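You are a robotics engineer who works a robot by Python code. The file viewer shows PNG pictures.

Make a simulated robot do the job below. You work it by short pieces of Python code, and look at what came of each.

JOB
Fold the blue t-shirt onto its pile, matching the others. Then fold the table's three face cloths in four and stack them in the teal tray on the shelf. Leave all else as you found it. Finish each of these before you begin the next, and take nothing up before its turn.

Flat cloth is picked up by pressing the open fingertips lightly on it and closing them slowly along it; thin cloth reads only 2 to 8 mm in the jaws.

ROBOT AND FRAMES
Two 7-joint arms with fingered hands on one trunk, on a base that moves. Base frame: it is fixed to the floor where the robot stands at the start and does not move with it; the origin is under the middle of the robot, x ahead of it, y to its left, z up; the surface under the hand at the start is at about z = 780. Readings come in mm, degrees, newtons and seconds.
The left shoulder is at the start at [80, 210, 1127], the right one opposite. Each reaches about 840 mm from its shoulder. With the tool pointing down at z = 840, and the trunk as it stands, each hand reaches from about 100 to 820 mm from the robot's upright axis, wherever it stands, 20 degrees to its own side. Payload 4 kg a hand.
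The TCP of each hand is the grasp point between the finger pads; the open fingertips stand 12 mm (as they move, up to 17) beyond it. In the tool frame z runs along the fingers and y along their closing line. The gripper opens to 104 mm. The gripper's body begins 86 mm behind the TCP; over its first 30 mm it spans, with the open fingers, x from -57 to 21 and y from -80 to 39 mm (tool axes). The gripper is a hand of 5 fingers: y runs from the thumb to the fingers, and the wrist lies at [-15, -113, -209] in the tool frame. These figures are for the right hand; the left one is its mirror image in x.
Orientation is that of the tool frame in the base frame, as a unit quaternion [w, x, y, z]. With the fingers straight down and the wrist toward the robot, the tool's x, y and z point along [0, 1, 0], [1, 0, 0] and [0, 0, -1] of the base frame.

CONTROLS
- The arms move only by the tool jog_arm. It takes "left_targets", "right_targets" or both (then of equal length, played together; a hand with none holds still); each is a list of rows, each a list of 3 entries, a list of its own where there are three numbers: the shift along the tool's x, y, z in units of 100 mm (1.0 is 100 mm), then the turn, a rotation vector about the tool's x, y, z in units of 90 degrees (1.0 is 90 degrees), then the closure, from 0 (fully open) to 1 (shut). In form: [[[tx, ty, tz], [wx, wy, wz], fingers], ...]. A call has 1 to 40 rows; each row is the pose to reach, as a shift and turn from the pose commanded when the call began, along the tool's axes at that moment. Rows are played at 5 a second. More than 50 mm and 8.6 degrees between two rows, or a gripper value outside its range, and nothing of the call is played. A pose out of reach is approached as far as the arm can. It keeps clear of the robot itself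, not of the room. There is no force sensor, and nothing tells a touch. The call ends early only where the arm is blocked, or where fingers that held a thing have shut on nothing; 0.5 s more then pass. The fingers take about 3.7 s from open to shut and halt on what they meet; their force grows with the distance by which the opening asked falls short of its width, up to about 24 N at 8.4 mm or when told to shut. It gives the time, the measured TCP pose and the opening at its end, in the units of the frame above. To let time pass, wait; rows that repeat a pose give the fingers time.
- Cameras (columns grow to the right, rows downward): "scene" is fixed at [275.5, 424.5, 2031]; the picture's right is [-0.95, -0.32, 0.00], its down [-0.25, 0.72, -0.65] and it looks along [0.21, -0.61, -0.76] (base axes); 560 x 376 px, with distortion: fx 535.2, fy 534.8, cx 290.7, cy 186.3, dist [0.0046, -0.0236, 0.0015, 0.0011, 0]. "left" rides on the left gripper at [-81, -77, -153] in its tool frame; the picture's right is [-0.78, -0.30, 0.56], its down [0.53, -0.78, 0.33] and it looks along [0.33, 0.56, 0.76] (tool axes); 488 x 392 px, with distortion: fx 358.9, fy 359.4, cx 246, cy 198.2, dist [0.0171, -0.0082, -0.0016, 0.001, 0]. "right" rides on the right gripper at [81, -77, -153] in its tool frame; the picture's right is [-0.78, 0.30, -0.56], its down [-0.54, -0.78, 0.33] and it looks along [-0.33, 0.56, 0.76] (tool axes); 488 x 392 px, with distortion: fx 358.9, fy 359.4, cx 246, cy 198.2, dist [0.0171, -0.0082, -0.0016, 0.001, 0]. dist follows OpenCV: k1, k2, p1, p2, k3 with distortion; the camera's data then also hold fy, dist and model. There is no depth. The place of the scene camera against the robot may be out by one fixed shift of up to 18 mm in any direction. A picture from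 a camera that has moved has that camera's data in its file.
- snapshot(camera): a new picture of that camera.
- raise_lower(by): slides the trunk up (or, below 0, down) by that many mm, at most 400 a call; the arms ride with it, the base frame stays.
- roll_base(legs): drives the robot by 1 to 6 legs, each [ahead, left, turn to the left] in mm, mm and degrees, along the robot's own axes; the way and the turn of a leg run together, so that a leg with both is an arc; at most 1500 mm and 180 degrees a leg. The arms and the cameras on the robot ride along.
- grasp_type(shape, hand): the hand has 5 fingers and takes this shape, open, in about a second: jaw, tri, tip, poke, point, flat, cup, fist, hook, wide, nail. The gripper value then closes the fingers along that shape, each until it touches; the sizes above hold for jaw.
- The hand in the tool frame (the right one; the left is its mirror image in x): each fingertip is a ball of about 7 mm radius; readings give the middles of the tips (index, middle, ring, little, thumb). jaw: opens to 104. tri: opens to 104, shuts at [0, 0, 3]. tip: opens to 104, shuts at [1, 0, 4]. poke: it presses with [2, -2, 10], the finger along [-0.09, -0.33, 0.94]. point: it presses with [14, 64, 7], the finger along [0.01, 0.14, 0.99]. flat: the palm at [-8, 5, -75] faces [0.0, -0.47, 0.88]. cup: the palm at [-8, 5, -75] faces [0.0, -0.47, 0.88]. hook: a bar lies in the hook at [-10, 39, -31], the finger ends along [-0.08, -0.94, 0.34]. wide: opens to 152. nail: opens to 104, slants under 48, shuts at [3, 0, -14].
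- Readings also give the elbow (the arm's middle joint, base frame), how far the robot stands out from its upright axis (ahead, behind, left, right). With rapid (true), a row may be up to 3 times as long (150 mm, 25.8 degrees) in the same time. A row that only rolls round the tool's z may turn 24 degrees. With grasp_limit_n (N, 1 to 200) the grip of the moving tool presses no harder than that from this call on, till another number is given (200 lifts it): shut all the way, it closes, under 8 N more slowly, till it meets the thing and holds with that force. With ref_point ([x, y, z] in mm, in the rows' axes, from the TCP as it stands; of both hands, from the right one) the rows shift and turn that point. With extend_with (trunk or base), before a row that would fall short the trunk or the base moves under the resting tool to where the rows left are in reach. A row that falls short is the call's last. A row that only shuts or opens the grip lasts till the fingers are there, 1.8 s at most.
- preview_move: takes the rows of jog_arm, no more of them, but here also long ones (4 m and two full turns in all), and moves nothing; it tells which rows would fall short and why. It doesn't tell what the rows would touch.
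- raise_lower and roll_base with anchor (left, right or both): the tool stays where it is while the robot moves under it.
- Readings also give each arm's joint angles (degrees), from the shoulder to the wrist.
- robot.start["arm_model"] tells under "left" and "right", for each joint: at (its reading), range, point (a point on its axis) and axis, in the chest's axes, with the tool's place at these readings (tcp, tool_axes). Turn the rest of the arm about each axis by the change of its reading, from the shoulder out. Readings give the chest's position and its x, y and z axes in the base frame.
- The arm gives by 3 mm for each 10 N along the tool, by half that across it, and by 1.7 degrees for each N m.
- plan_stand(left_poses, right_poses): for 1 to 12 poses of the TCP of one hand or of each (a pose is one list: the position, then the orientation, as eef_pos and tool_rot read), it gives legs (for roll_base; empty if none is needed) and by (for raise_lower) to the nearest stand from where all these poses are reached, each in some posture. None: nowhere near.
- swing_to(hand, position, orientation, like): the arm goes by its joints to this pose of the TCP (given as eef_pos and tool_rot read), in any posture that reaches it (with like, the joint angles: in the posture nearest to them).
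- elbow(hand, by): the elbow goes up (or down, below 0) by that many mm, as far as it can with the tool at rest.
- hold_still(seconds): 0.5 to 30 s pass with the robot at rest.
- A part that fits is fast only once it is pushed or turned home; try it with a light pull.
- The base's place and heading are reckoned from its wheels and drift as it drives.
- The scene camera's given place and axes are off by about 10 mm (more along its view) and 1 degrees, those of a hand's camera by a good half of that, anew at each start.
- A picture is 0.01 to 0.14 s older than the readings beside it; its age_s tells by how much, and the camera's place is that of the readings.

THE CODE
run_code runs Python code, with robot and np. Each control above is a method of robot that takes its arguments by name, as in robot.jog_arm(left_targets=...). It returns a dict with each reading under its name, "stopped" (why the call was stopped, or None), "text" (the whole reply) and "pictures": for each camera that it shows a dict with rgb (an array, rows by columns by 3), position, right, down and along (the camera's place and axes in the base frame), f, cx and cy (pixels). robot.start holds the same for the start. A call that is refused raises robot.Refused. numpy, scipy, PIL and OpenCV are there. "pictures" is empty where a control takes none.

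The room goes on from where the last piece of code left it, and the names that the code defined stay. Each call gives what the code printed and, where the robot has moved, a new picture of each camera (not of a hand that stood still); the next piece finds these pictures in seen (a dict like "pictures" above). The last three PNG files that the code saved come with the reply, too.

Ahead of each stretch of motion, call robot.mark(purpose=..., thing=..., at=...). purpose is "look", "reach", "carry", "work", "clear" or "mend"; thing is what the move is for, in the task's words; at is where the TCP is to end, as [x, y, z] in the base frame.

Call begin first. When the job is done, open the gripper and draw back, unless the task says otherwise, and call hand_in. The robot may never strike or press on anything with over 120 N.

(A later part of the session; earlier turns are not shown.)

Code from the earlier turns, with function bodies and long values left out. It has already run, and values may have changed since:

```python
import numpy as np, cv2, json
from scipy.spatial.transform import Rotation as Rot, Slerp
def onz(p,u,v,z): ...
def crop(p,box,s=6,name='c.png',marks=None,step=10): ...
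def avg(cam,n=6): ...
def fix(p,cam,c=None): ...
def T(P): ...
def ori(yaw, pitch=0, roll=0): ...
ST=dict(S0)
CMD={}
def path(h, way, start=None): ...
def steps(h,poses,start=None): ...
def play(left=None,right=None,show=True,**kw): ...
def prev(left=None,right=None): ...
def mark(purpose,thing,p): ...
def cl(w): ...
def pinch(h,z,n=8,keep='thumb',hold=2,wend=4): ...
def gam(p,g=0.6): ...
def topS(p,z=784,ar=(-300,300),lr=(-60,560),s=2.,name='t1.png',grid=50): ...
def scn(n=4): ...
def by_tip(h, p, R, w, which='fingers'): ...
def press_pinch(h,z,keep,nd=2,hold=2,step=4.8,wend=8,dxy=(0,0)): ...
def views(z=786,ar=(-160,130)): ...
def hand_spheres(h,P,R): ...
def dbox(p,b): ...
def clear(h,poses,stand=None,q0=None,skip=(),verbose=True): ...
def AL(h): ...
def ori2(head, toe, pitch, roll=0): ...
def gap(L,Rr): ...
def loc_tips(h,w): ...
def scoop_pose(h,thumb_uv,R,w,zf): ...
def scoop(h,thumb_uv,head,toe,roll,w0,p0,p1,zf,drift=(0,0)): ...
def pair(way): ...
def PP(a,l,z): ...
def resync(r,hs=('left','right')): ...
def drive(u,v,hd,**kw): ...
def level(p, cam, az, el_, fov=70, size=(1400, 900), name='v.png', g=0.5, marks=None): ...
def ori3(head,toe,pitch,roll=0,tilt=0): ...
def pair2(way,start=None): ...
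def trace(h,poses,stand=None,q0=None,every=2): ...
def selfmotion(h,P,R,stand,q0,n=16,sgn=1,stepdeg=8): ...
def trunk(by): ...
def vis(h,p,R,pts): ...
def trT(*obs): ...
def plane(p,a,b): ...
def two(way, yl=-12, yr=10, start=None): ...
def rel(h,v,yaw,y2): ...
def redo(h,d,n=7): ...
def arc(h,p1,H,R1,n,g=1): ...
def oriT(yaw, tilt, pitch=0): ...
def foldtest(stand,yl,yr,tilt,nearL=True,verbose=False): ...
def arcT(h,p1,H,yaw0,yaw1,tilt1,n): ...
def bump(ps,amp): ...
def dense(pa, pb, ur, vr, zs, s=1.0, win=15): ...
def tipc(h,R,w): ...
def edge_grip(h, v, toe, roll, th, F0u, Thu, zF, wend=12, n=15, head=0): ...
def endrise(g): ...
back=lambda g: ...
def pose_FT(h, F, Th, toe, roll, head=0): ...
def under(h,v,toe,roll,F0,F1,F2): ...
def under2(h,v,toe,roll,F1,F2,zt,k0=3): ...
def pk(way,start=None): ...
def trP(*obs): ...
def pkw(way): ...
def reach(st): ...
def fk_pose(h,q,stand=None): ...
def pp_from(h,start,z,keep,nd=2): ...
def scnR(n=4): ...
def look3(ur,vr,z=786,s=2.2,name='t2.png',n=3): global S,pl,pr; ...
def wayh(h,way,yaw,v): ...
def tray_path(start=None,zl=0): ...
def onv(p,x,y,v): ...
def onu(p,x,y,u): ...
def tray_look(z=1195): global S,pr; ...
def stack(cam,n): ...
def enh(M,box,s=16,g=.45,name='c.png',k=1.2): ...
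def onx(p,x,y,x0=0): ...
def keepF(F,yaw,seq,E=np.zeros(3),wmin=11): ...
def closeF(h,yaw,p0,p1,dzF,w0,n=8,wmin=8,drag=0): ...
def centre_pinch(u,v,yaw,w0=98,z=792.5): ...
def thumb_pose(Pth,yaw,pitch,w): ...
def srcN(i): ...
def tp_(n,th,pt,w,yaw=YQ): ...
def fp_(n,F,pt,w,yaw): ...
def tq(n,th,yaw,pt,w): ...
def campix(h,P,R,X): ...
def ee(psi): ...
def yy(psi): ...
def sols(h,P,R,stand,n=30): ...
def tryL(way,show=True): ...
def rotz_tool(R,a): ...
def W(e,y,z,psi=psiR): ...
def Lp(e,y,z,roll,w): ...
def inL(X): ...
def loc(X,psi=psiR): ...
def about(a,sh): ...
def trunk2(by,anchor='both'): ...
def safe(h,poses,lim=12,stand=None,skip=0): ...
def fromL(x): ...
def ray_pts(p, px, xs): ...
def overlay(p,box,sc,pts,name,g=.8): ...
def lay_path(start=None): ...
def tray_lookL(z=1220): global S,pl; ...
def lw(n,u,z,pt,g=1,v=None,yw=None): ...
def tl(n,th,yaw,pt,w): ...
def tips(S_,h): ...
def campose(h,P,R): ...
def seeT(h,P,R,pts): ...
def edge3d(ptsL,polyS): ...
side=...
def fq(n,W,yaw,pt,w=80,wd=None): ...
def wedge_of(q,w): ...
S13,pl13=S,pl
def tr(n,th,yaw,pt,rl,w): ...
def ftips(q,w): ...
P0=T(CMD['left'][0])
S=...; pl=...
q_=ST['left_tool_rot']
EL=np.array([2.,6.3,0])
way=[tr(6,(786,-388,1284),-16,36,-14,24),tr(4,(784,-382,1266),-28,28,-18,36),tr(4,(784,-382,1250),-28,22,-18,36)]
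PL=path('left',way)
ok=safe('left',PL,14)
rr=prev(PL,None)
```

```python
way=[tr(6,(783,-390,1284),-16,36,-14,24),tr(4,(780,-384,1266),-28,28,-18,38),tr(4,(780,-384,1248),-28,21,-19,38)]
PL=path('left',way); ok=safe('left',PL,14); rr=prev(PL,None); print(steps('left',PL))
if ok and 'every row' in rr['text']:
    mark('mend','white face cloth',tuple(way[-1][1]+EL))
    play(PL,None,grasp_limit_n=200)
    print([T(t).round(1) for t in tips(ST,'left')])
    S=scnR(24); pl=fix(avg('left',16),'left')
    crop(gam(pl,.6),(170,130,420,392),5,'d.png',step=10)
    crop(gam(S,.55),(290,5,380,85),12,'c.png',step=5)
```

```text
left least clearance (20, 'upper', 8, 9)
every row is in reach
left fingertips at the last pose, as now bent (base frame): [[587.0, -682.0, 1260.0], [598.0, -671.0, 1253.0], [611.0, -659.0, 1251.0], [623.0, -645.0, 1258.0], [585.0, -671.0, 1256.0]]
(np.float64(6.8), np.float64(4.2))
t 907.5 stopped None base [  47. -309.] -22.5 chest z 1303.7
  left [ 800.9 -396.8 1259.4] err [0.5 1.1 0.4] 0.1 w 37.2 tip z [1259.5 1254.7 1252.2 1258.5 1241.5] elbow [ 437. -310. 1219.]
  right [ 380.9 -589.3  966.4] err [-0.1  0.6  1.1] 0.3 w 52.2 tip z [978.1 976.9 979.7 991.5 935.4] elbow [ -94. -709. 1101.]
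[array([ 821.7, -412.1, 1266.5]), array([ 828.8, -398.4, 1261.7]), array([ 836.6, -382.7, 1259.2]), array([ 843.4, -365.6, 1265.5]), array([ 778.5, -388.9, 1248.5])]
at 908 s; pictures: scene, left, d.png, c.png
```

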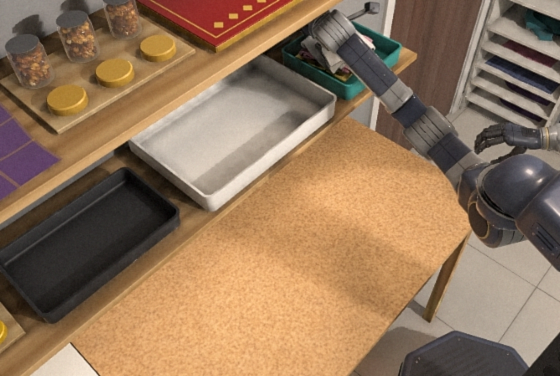

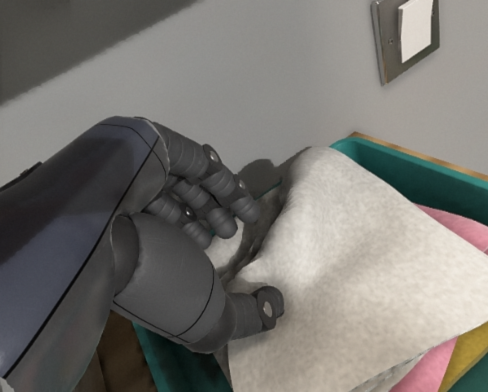

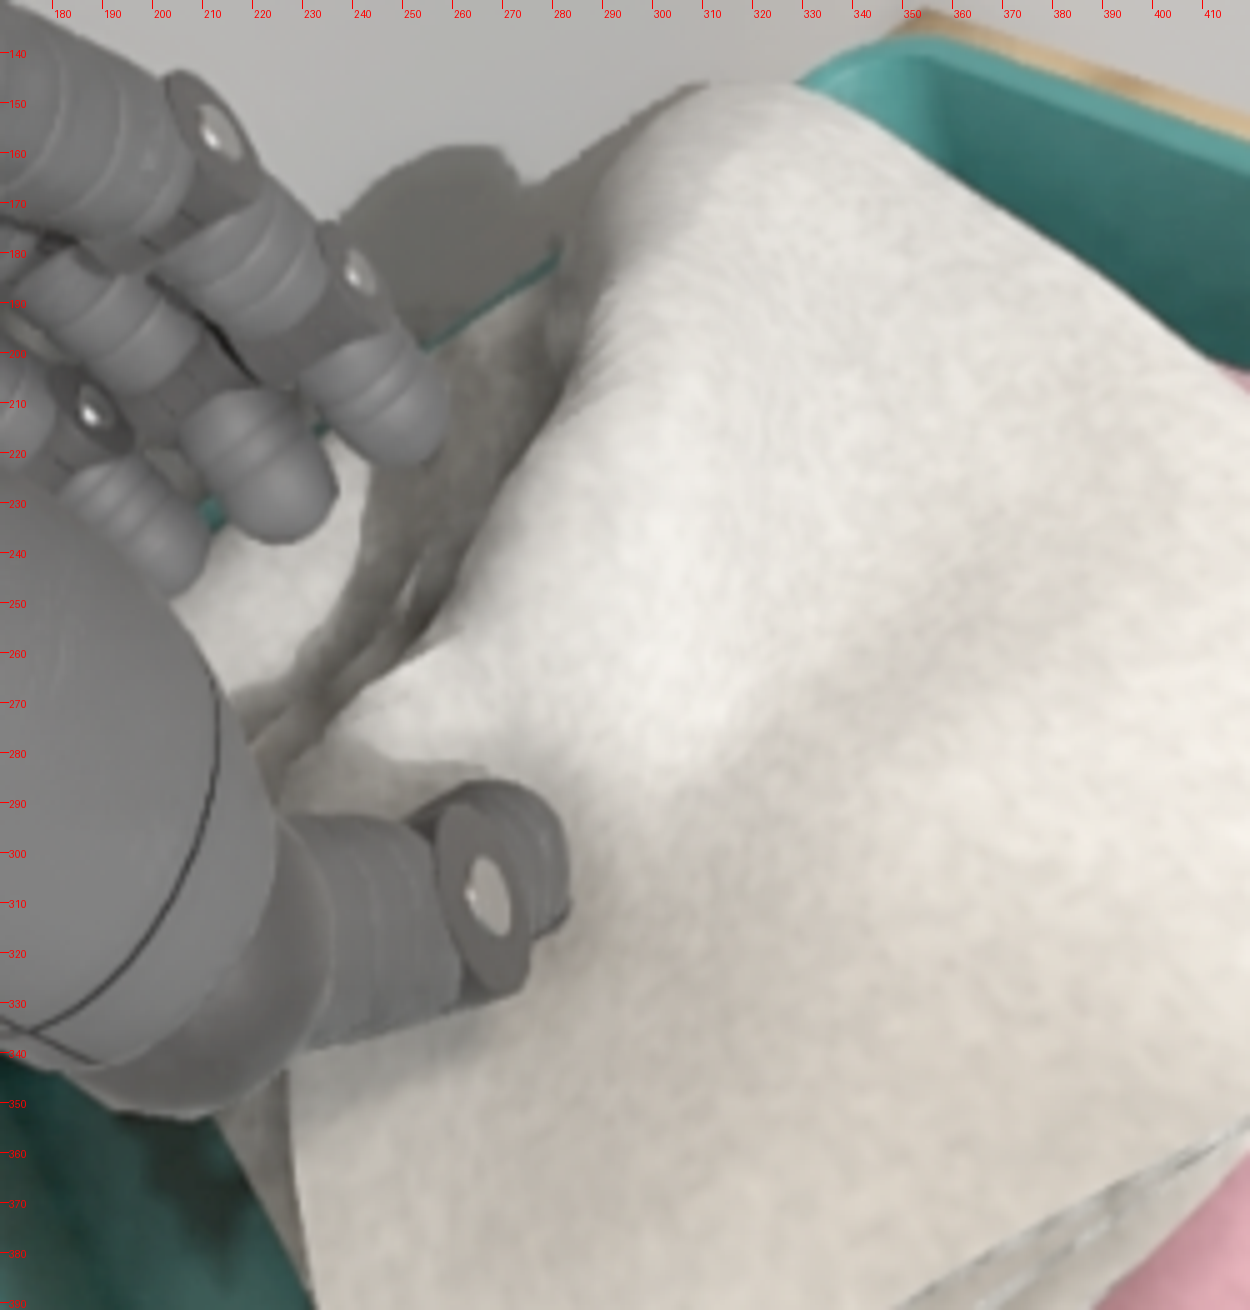

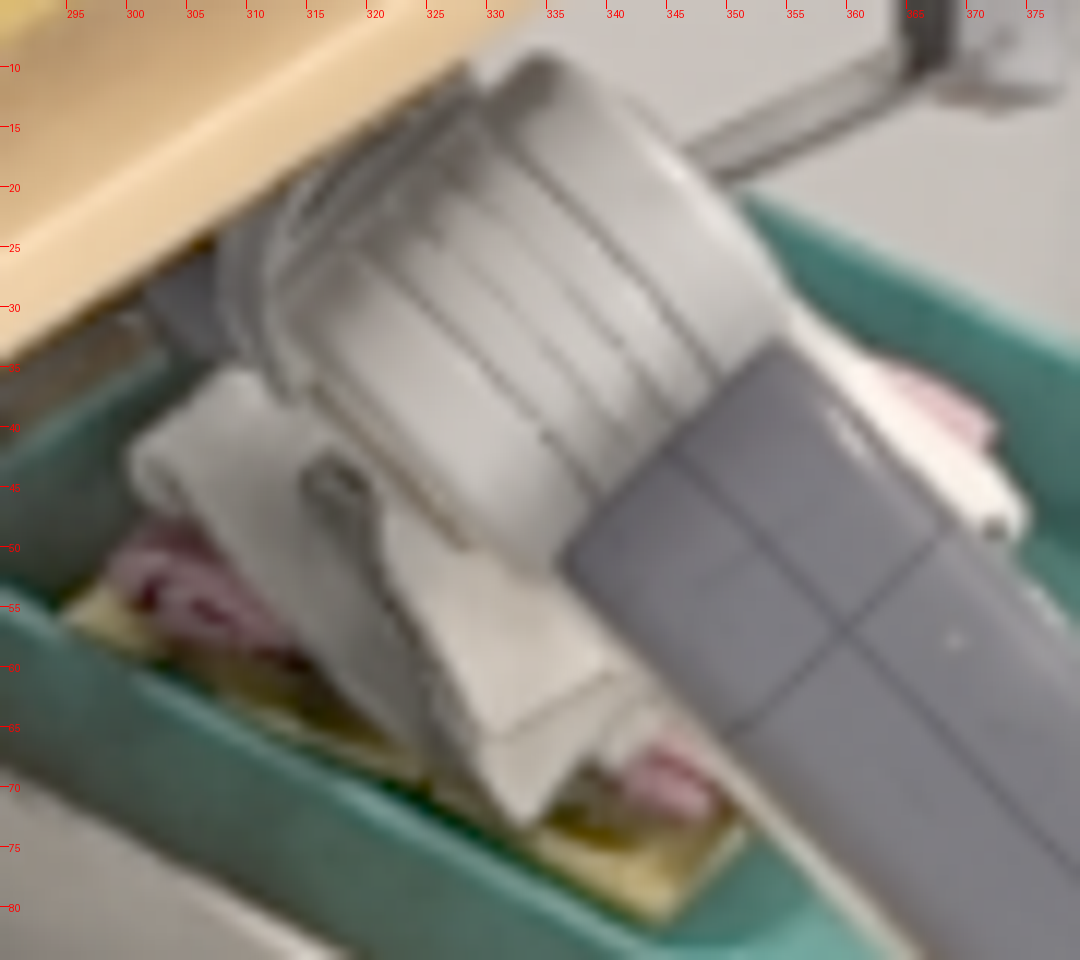

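```python
EL=np.array([.5,1.1,.3])
print([(z,T(onz(pl,245,263,z)).round(0).tolist(),T(onz(pl,240,256,z-8)).round(0).tolist()) for z in (1248,1254)])
q=tr(8,(779,-389,1246),-28,20,-20,7)
way=[q,(3,q[1],q[2],1.0)]
PL=path('left',way); ok=safe('left',PL,14); rr=prev(PL,None)
S19,pl19=S,pl
if ok and 'every row' in rr['text']:
    play(PL,None)
    print([T(t).round(1) for t in tips(ST,'left')])
    S=scnR(24); pl=fix(avg('left',16),'left')
    crop(gam(pl,.6),(170,130,420,392),5,'d.png',step=10)
    crop(gam(S,.55),(290,5,380,85),12,'c.png',step=5)
```

```text
[(1248, [810.0, -395.0, 1248.0], [825.0, -397.0, 1240.0]), (1254, [804.0, -393.0, 1254.0], [819.0, -396.0, 1246.0])]
left least clearance (20, 'upper', 0, 9)
every row is in reach
left fingertips at the last pose, as now bent (base frame): [[591.0, -686.0, 1258.0], [603.0, -675.0, 1252.0], [616.0, -664.0, 1251.0], [629.0, -651.0, 1257.0], [560.0, -648.0, 1240.0]]
t 910.4 stopped None base [  47. -309.] -22.5 chest z 1304.0
  left [ 787.7 -392.3 1251.6] err [0.3 0.2 0.3] 0.1 w 6.3 tip z [1248.  1240.8 1237.7 1243.  1244.9] elbow [ 431. -315. 1213.]
  right [ 380.9 -589.2  966.5] err [-0.1  0.7  1.2] 0.3 w 52.2 tip z [978.2 977.  979.8 991.6 935.5] elbow [ -93. -708. 1101.]
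[array([ 795.7, -403.7, 1255. ]), array([ 802.9, -388.9, 1247.8]), array([ 805.3, -371.9, 1244.7]), array([ 811.5, -354.7, 1250. ]), array([ 784.1, -392.8, 1251.9])]
at 911 s; pictures: scene, left, d.png, c.png
```

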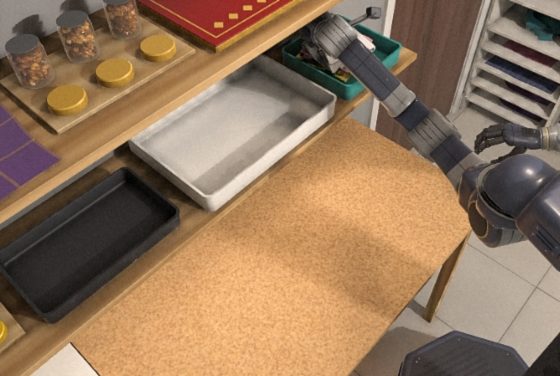

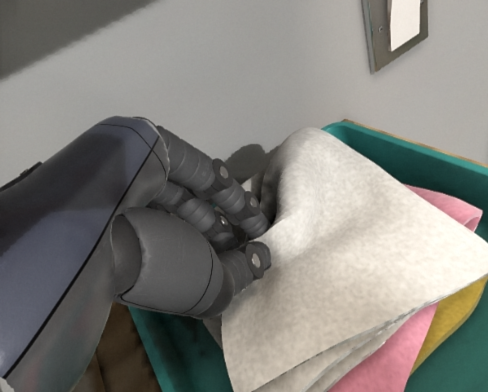

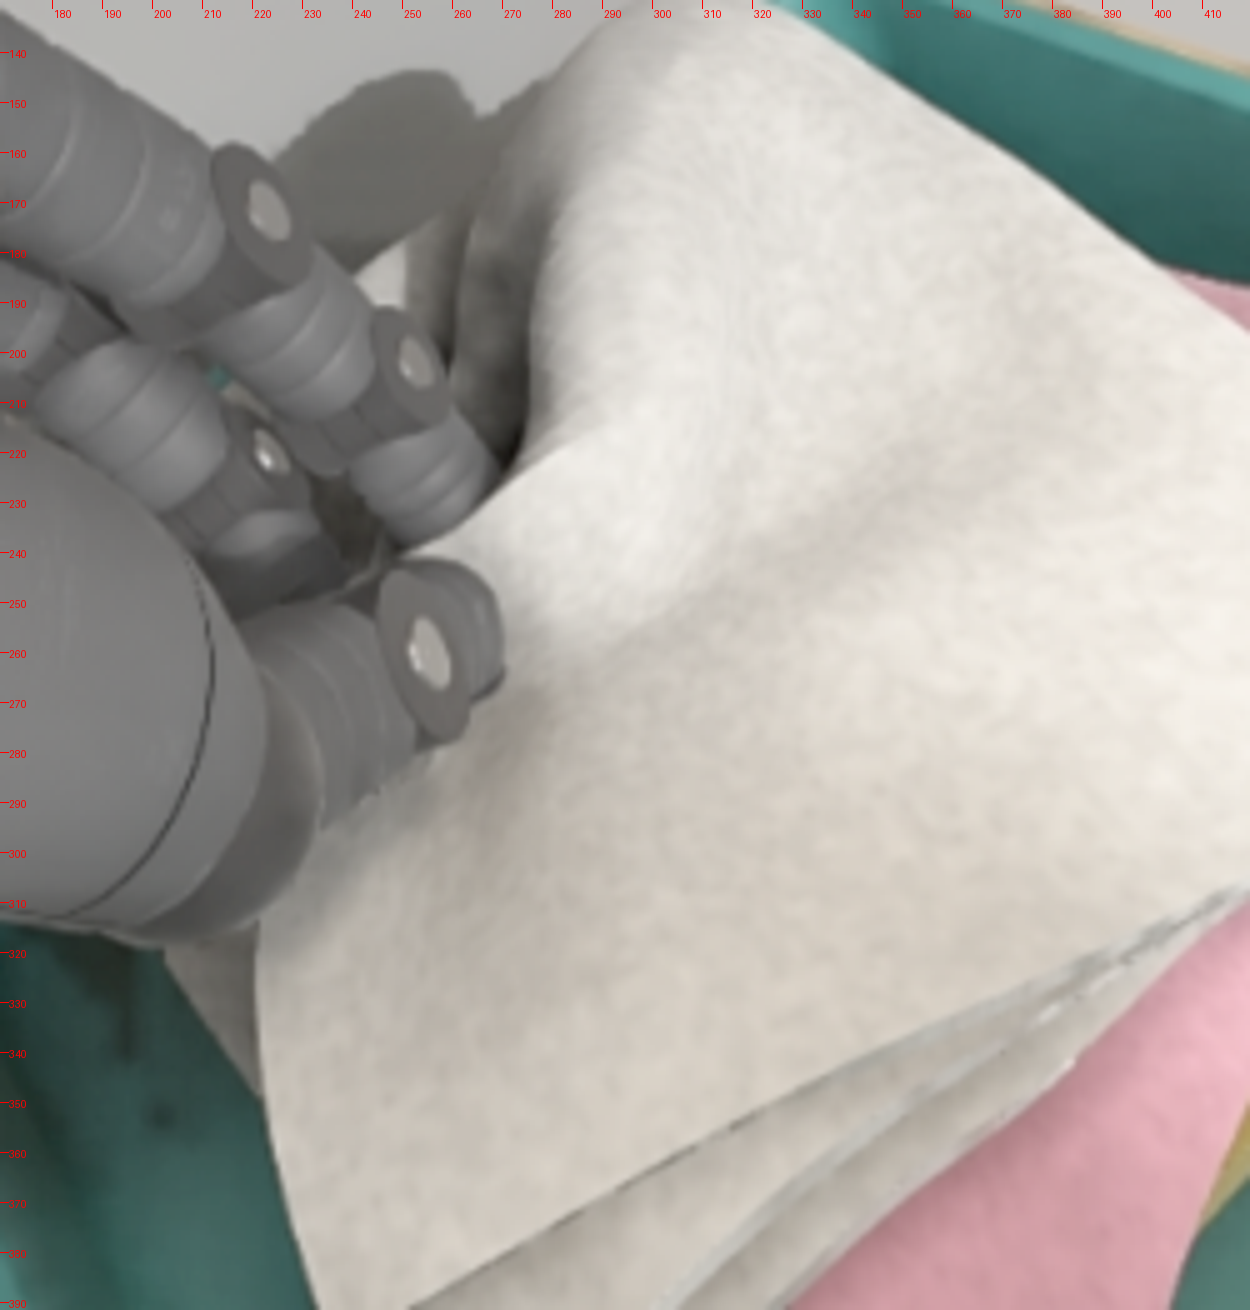

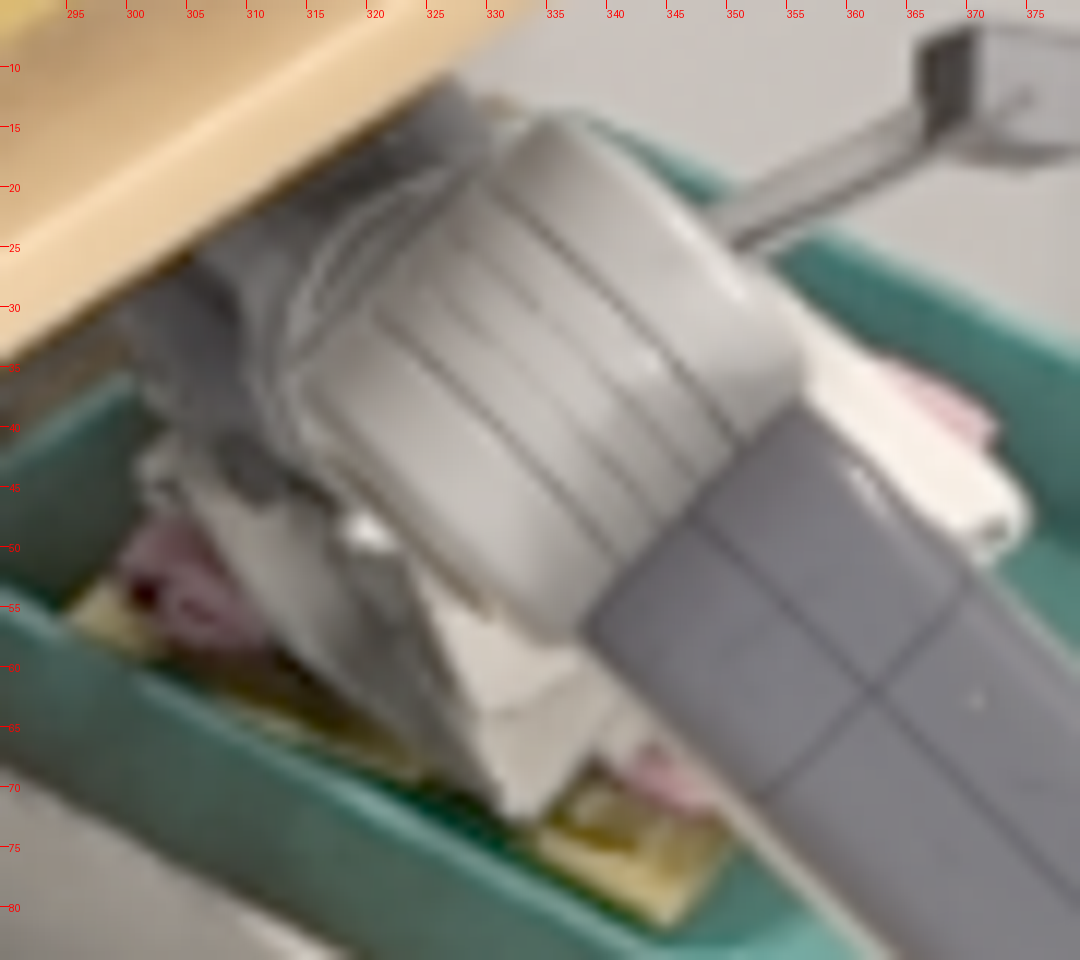

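```python
way=[(5,np.array([790,-398,1270])-EL,ori(-22,29,-15),1.0),(7,np.array([797,-410,1302])-EL,ori(-6,38,-3),1.0)]
PL=path('left',way); ok=safe('left',PL,14); rr=prev(PL,None); print(steps('left',PL))
S20,pl20=S,pl
def resync(r):
    if r['stopped'] and 'measured' in r['stopped']:
        q_=ST['left_tool_rot']; CMD['left']=(np.array(ST['left_eef_pos'],float),Rot.from_quat([q_[1],q_[2],q_[3],q_[0]]).as_matrix())
if ok and 'every row' in rr['text']:
    mark('mend','white face cloth',(797,-410,1302))
    r=play(PL,None); resync(r)
    print([T(t).round(1) for t in tips(ST,'left')])
    S=scnR(24); pl=fix(avg('left',16),'left')
    crop(gam(pl,.6),(170,130,488,392),4,'d.png',step=10)
    crop(gam(S,.55),(290,5,380,85),14,'c.png',step=5)
```

```text
left least clearance (28, 'upper', 0, 9)
every row is in reach
left fingertips at the last pose, as now bent (base frame): [[584.0, -701.0, 1306.0], [589.0, -676.0, 1301.0], [593.0, -661.0, 1302.0], [596.0, -643.0, 1311.0], [576.0, -688.0, 1301.0]]
(np.float64(6.6), np.float64(3.3))
t 916.5 stopped None base [  47. -309.] -22.5 chest z 1304.0
  left [ 796.6 -410.4 1302.4] err [0.1 0.7 0.7] 0.1 w 0.0 tip z [1299.9 1294.7 1295.4 1304.8 1294.6] elbow [ 380. -348. 1174.]
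  right [ 380.7 -589.6  966.5] err [-0.3  0.3  1.2] 0.3 w 52.2 tip z [978.2 977.  979.8 991.6 935.5] elbow [ -93. -708. 1101.]
[array([ 807.5, -425.1, 1306.9]), array([ 802.5, -401.3, 1301.7]), array([ 800.4, -382.9, 1302.4]), array([ 797.1, -366.5, 1311.8]), array([ 796.3, -415. , 1301.6])]
at 917 s; pictures: scene, left, d.png, c.png
```

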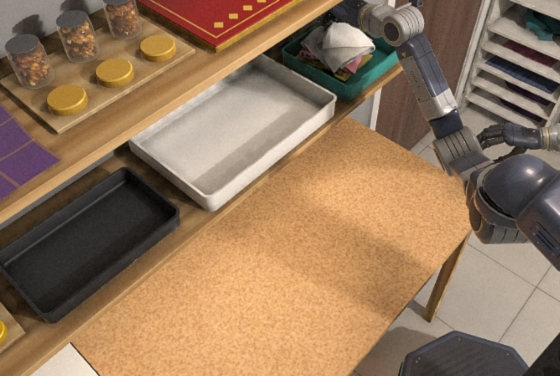

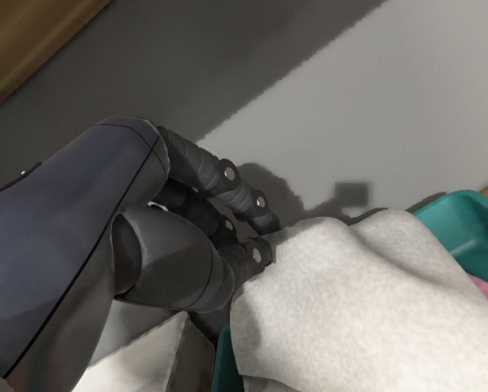

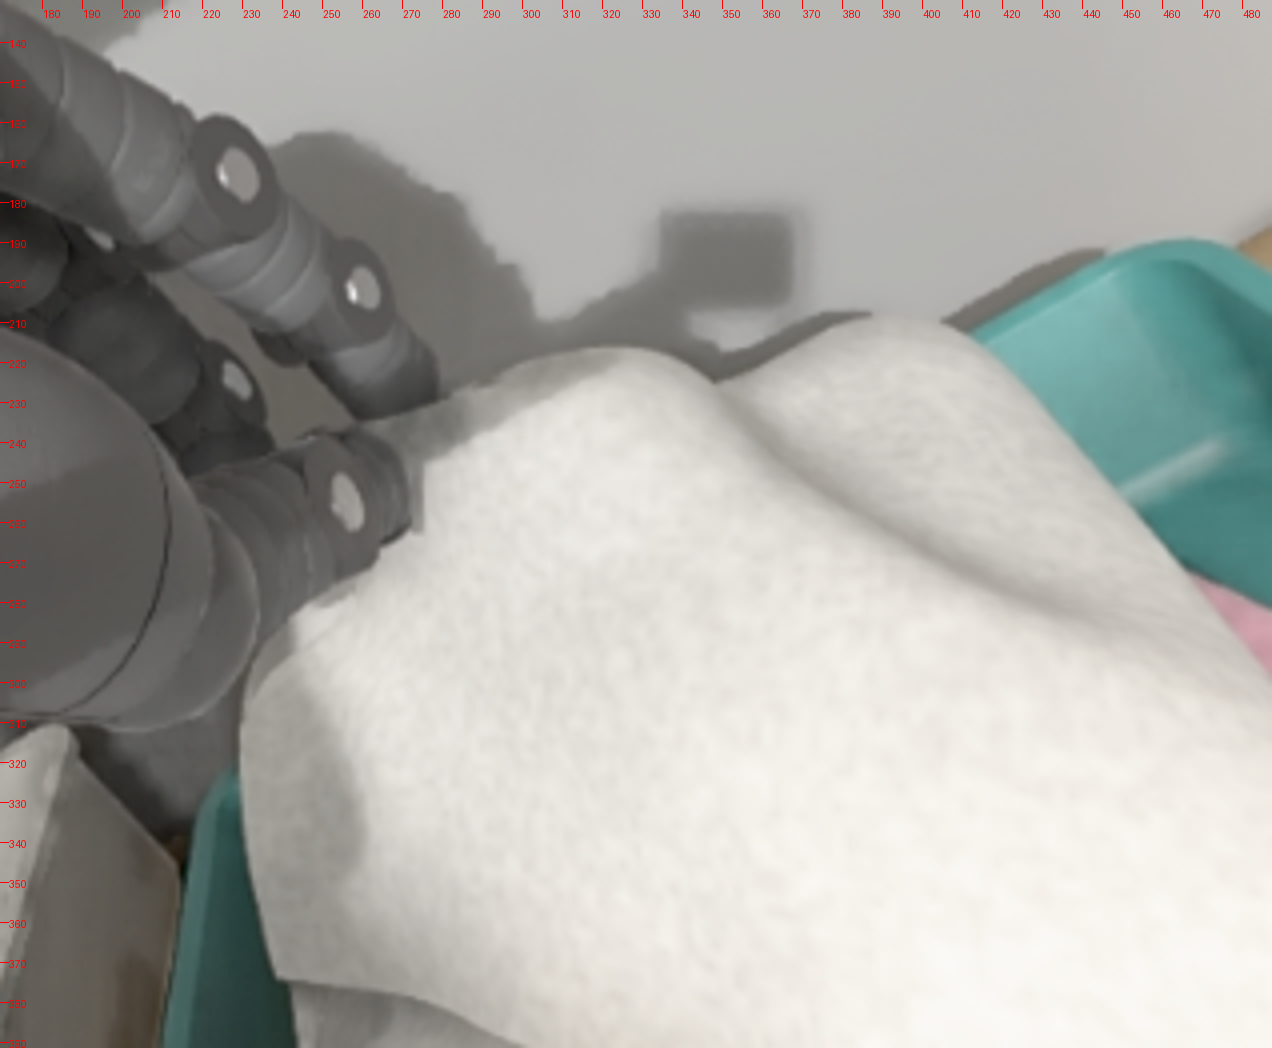

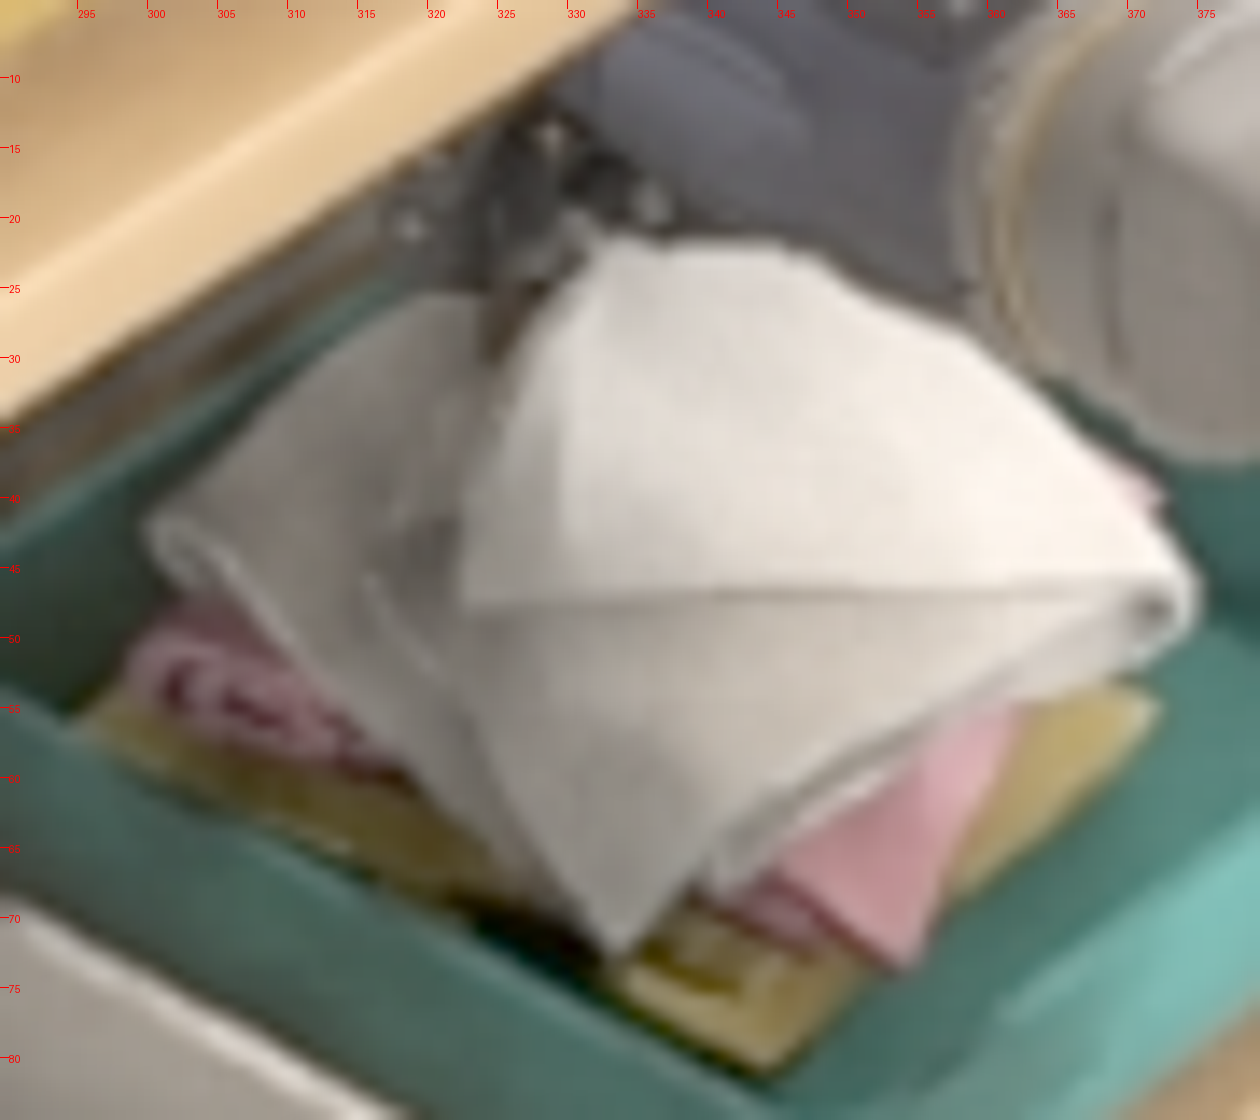

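```python
print('P1',trT((S,322.5,48),(pl,239,374)))
way=[(4,np.array([808,-410,1322])-EL,ori(0,45,0),1.0),(5,np.array([830,-398,1320])-EL,ori(4,47,0),1.0)]
PL=path('left',way); ok=safe('left',PL,14); rr=prev(PL,None); print(steps('left',PL))
S21,pl21=S,pl
if ok and 'every row' in rr['text']:
    mark('mend','white face cloth',(830,-398,1320))
    r=play(PL,None); resync(r)
    print([T(t).round(1) for t in tips(ST,'left')])
    S=scnR(24); pl=fix(avg('left',16),'left')
    crop(gam(pl,.6),(170,130,488,392),4,'d.png',step=10)
    crop(gam(S,.55),(290,5,380,85),14,'c.png',step=5)
```

```text
P1 (array([ 785.8, -364.1, 1248. ]), array([0.6, 0.6]))
left least clearance (44, 'upper', 0, 9)
every row is in reach
left fingertips at the last pose, as now bent (base frame): [[621.0, -702.0, 1325.0], [622.0, -677.0, 1321.0], [624.0, -660.0, 1321.0], [622.0, -642.0, 1331.0], [612.0, -690.0, 1318.0]]
(np.float64(7.7), np.float64(2.5))
t 918.8 stopped None base [  47. -309.] -22.5 chest z 1303.5
  left [ 829.7 -398.1 1320.4] err [0.2 1.  0.7] 0.4 w 0.0 tip z [1319.2 1313.9 1314.8 1324.  1312.5] elbow [ 384. -344. 1174.]
  right [ 380.7 -589.6  966.4] err [-0.3  0.3  1.1] 0.3 w 52.2 tip z [978.1 976.9 979.7 991.5 935.4] elbow [ -94. -709. 1101.]
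[array([ 842.2, -410.9, 1326.2]), array([ 833.9, -388.1, 1320.9]), array([ 828.5, -370.4, 1321.8]), array([ 820.9, -355.3, 1331. ]), array([ 829.7, -402.5, 1319.5])]
at 919 s; pictures: scene, left, d.png, c.png
```

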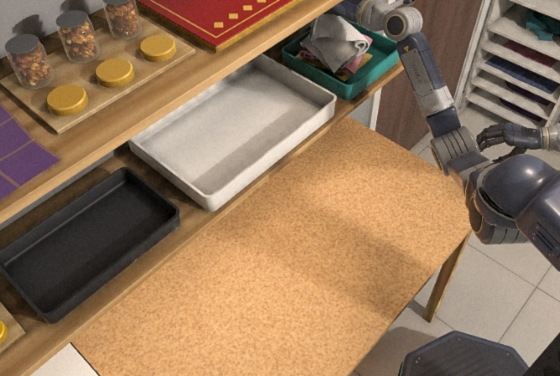

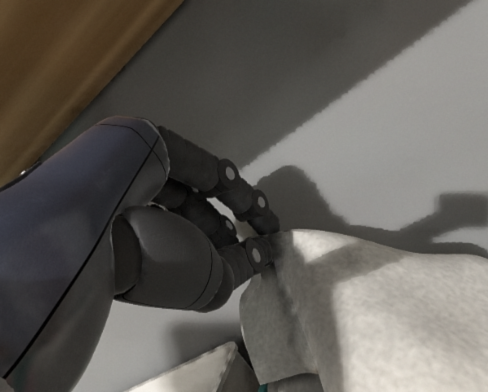

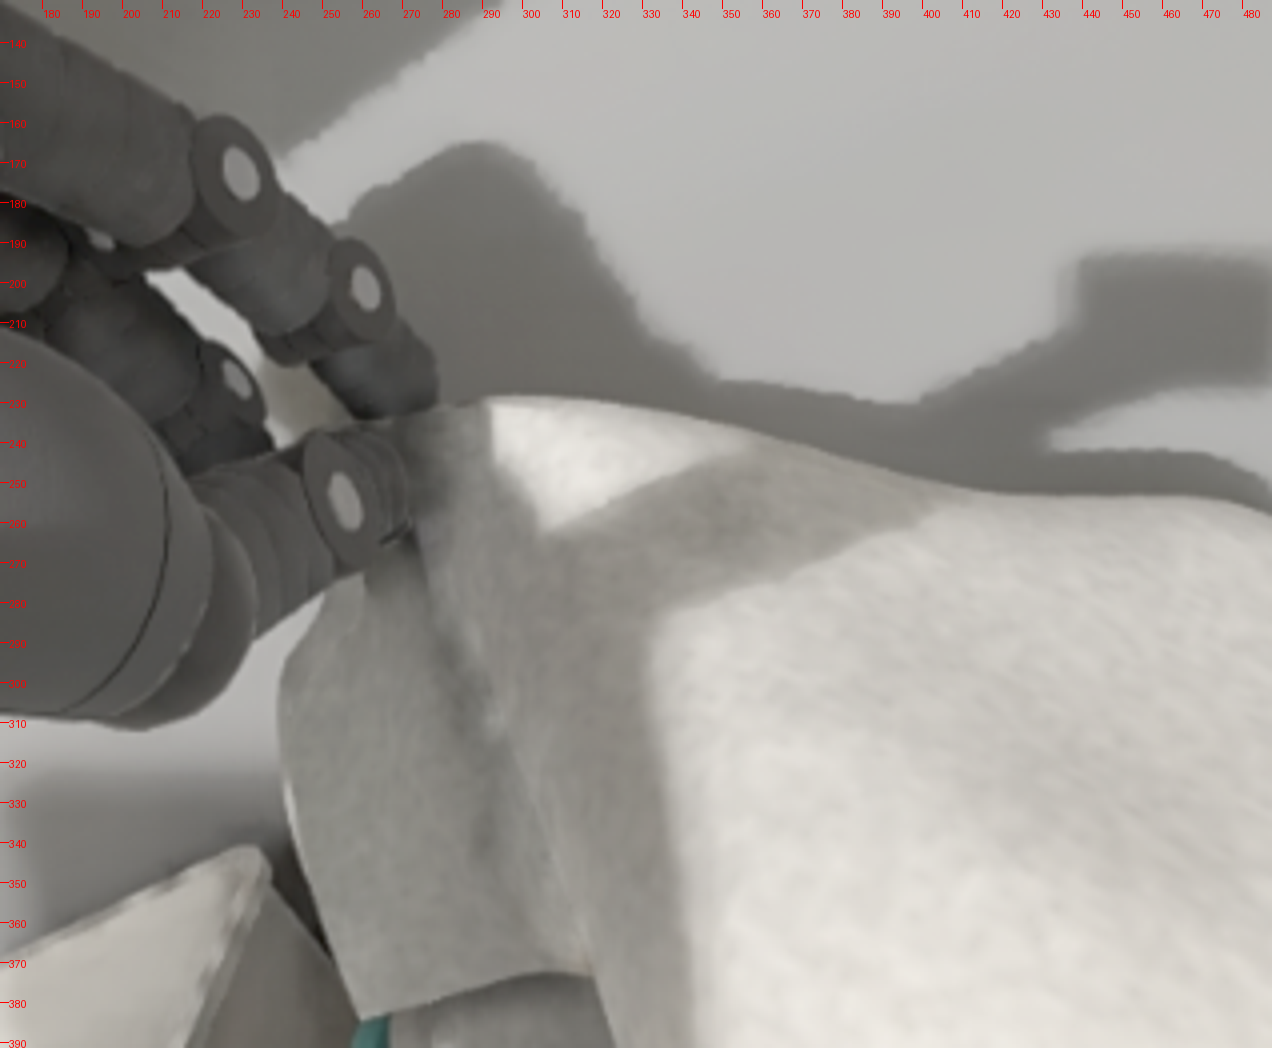

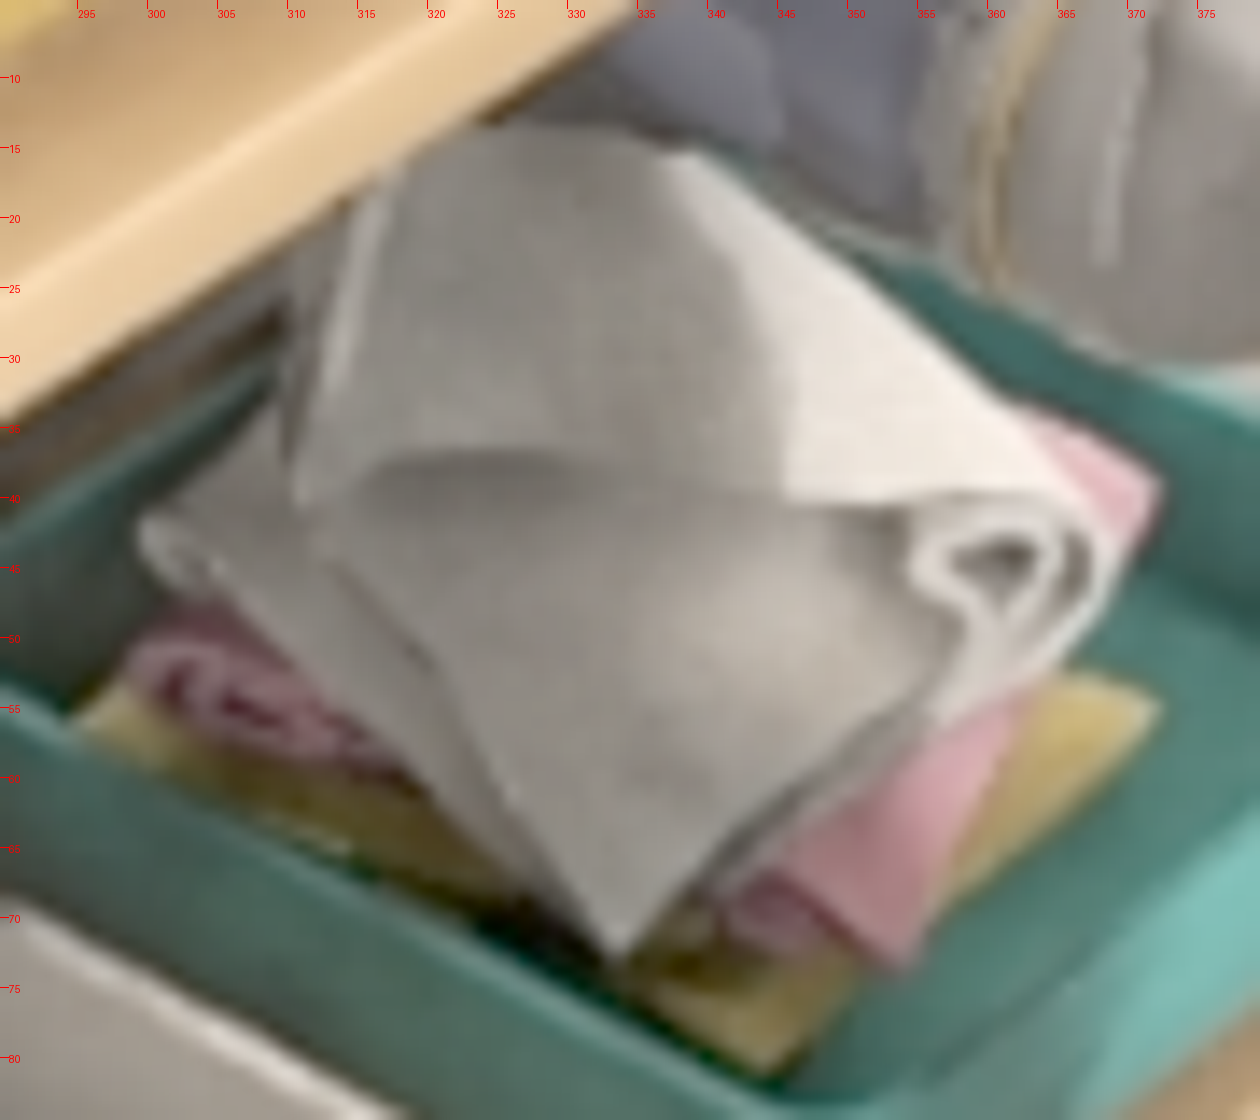

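```python
print('P1',trT((S,311,40),(pl,260,384)))
for p in ((320,52),(313,44),(309.5,36),(309,30)):
    print(p,[T(onz(S,*p,z)).round(0).tolist() for z in (1235,1250,1265,1280)])
way=[(5,np.array([836,-398,1302])-EL,ori(4,40,0),1.0)]
PL=path('left',way); ok=safe('left',PL,14); rr=prev(PL,None); print(steps('left',PL))
S22,pl22=S,pl
if ok and 'every row' in rr['text']:
    mark('mend','white face cloth',(836,-398,1302))
    r=play(PL,None); resync(r)
    S=scnR(24); pl=fix(avg('left',16),'left')
    crop(gam(pl,.6),(170,130,488,392),4,'d.png',step=10)
    crop(gam(S,.55),(290,5,380,85),14,'c.png',step=5)
```

```text
P1 (array([ 818.9, -359.5, 1257.2]), array([1.7, 1.7]))
(320, 52) [[792.0, -362.0, 1235.0], [779.0, -346.0, 1250.0], [766.0, -330.0, 1265.0], [753.0, -314.0, 1280.0]]
(313, 44) [[827.0, -376.0, 1235.0], [813.0, -360.0, 1250.0], [799.0, -343.0, 1265.0], [786.0, -327.0, 1280.0]]
(309.5, 36) [[856.0, -396.0, 1235.0], [842.0, -380.0, 1250.0], [828.0, -363.0, 1265.0], [813.0, -346.0, 1280.0]]
(309, 30) [[875.0, -416.0, 1235.0], [860.0, -399.0, 1250.0], [845.0, -381.0, 1265.0], [831.0, -364.0, 1280.0]]
left least clearance (33, 'upper', 4, 9)
every row is in reach
left fingertips at the last pose, as now bent (base frame): [[627.0, -705.0, 1306.0], [627.0, -680.0, 1302.0], [630.0, -662.0, 1303.0], [629.0, -645.0, 1314.0], [618.0, -691.0, 1300.0]]
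(np.float64(5.6), np.float64(1.4))
t 920.1 stopped None base [  47. -309.] -22.5 chest z 1303.5
  left [ 835.3 -398.3 1301.3] err [-0.2  0.8 -0.4] 0.1 w 0.0 tip z [1298.6 1294.2 1295.7 1305.7 1293.4] elbow [ 391. -347. 1190.]
  right [ 380.8 -589.6  966.4] err [-0.2  0.3  1.1] 0.3 w 52.2 tip z [978.1 976.9 979.7 991.5 935.4] elbow [ -94. -709. 1101.]
at 920 s; pictures: scene, left, d.png, c.png
```

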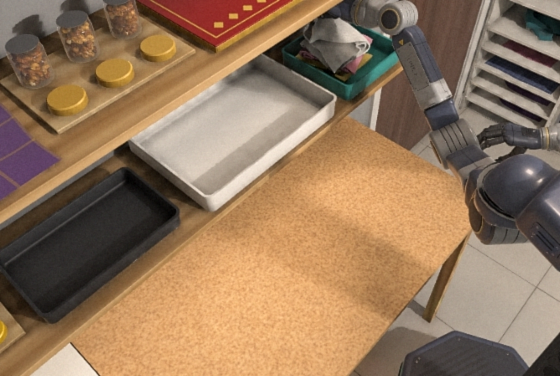

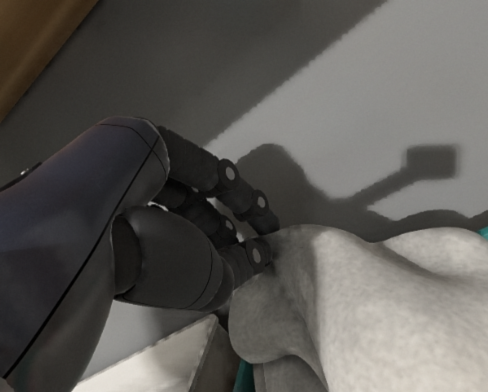

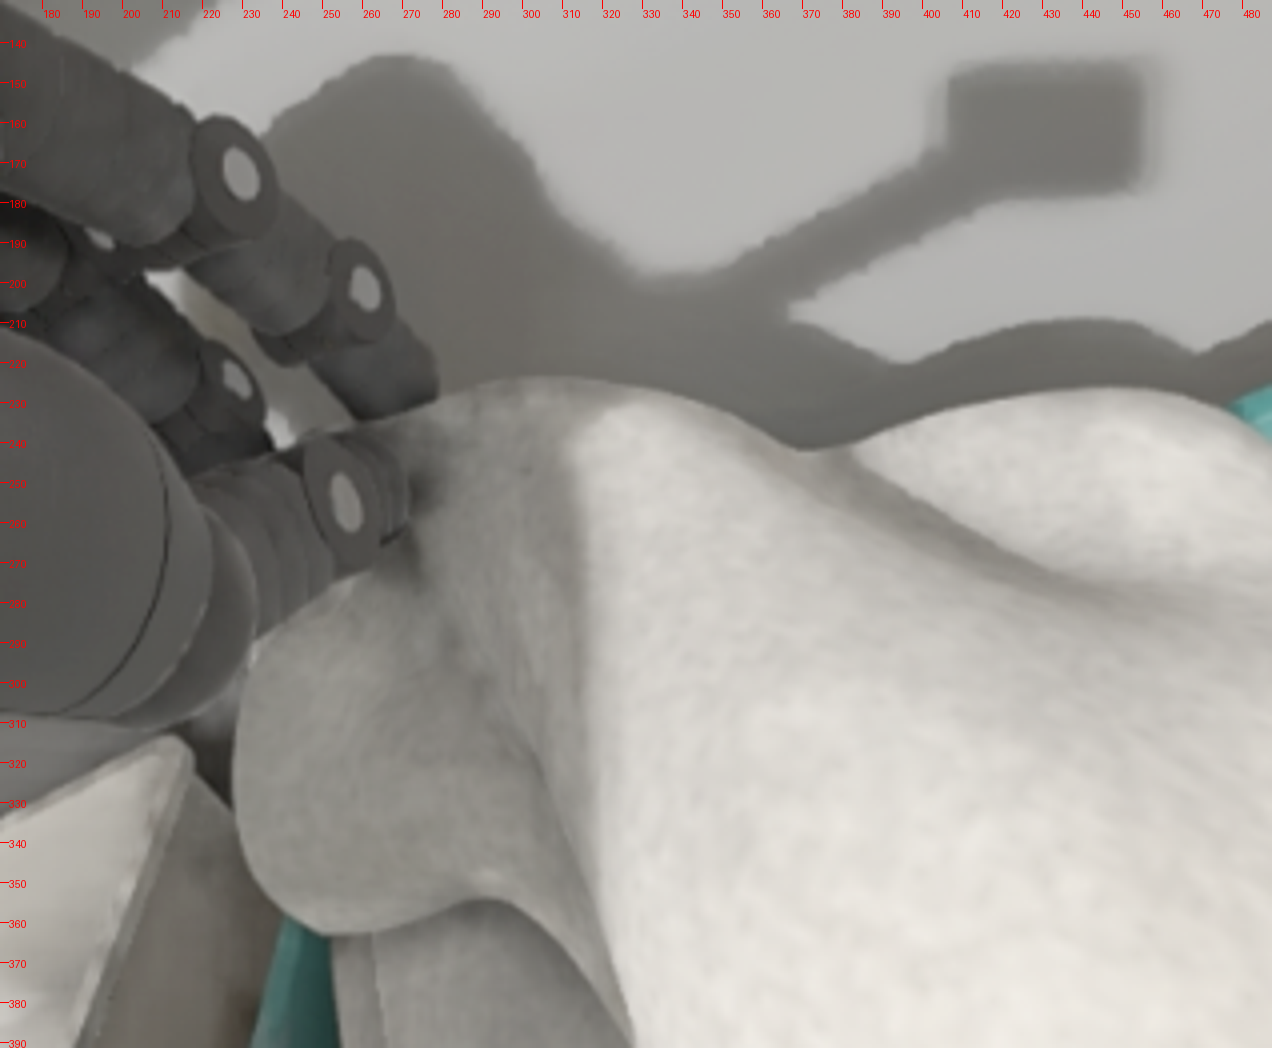

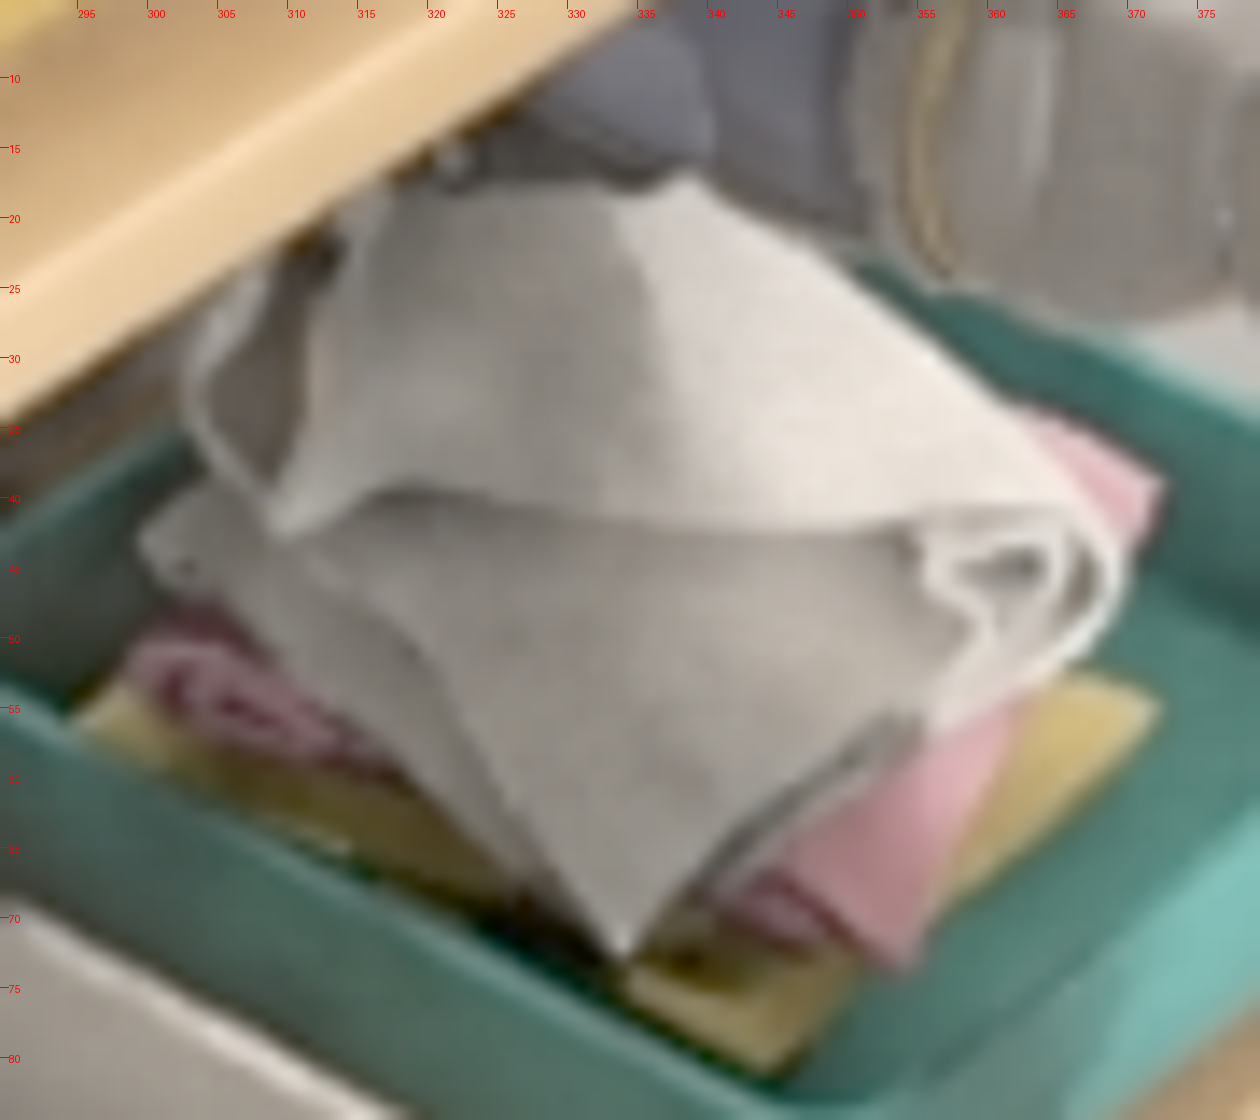

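```python
way=[(3,np.array([827,-400,1312])-EL,ori(3,42,0),1.0),(5,np.array([801,-403,1303])-EL,ori(0,35,0),1.0)]
PL=path('left',way); ok=safe('left',PL,14); rr=prev(PL,None); print(steps('left',PL))
S23,pl23=S,pl
if ok and 'every row' in rr['text']:
    mark('mend','white face cloth',(801,-403,1303))
    r=play(PL,None); resync(r)
    S=scnR(24); pl=fix(avg('left',16),'left')
    crop(gam(pl,.6),(170,130,488,392),4,'d.png',step=10)
    crop(gam(S,.55),(290,5,380,85),14,'c.png',step=5)
```

```text
left least clearance (26, 'upper', 7, 9)
every row is in reach
left fingertips at the last pose, as now bent (base frame): [[592.0, -696.0, 1306.0], [594.0, -671.0, 1303.0], [597.0, -654.0, 1304.0], [598.0, -638.0, 1315.0], [584.0, -682.0, 1301.0]]
(np.float64(7.3), np.float64(1.5))
t 922.0 stopped None base [  47. -309.] -22.5 chest z 1303.5
  left [ 800.6 -403.6 1302.5] err [ 0.1  0.5 -0.2] 0.3 w 0.0 tip z [1298.6 1295.  1297.  1307.4 1294.6] elbow [ 381. -356. 1190.]
  right [ 380.7 -589.6  966.4] err [-0.3  0.3  1.1] 0.3 w 52.2 tip z [978.1 976.9 979.7 991.5 935.4] elbow [ -94. -709. 1101.]
at 922 s; pictures: scene, left, d.png, c.png
```

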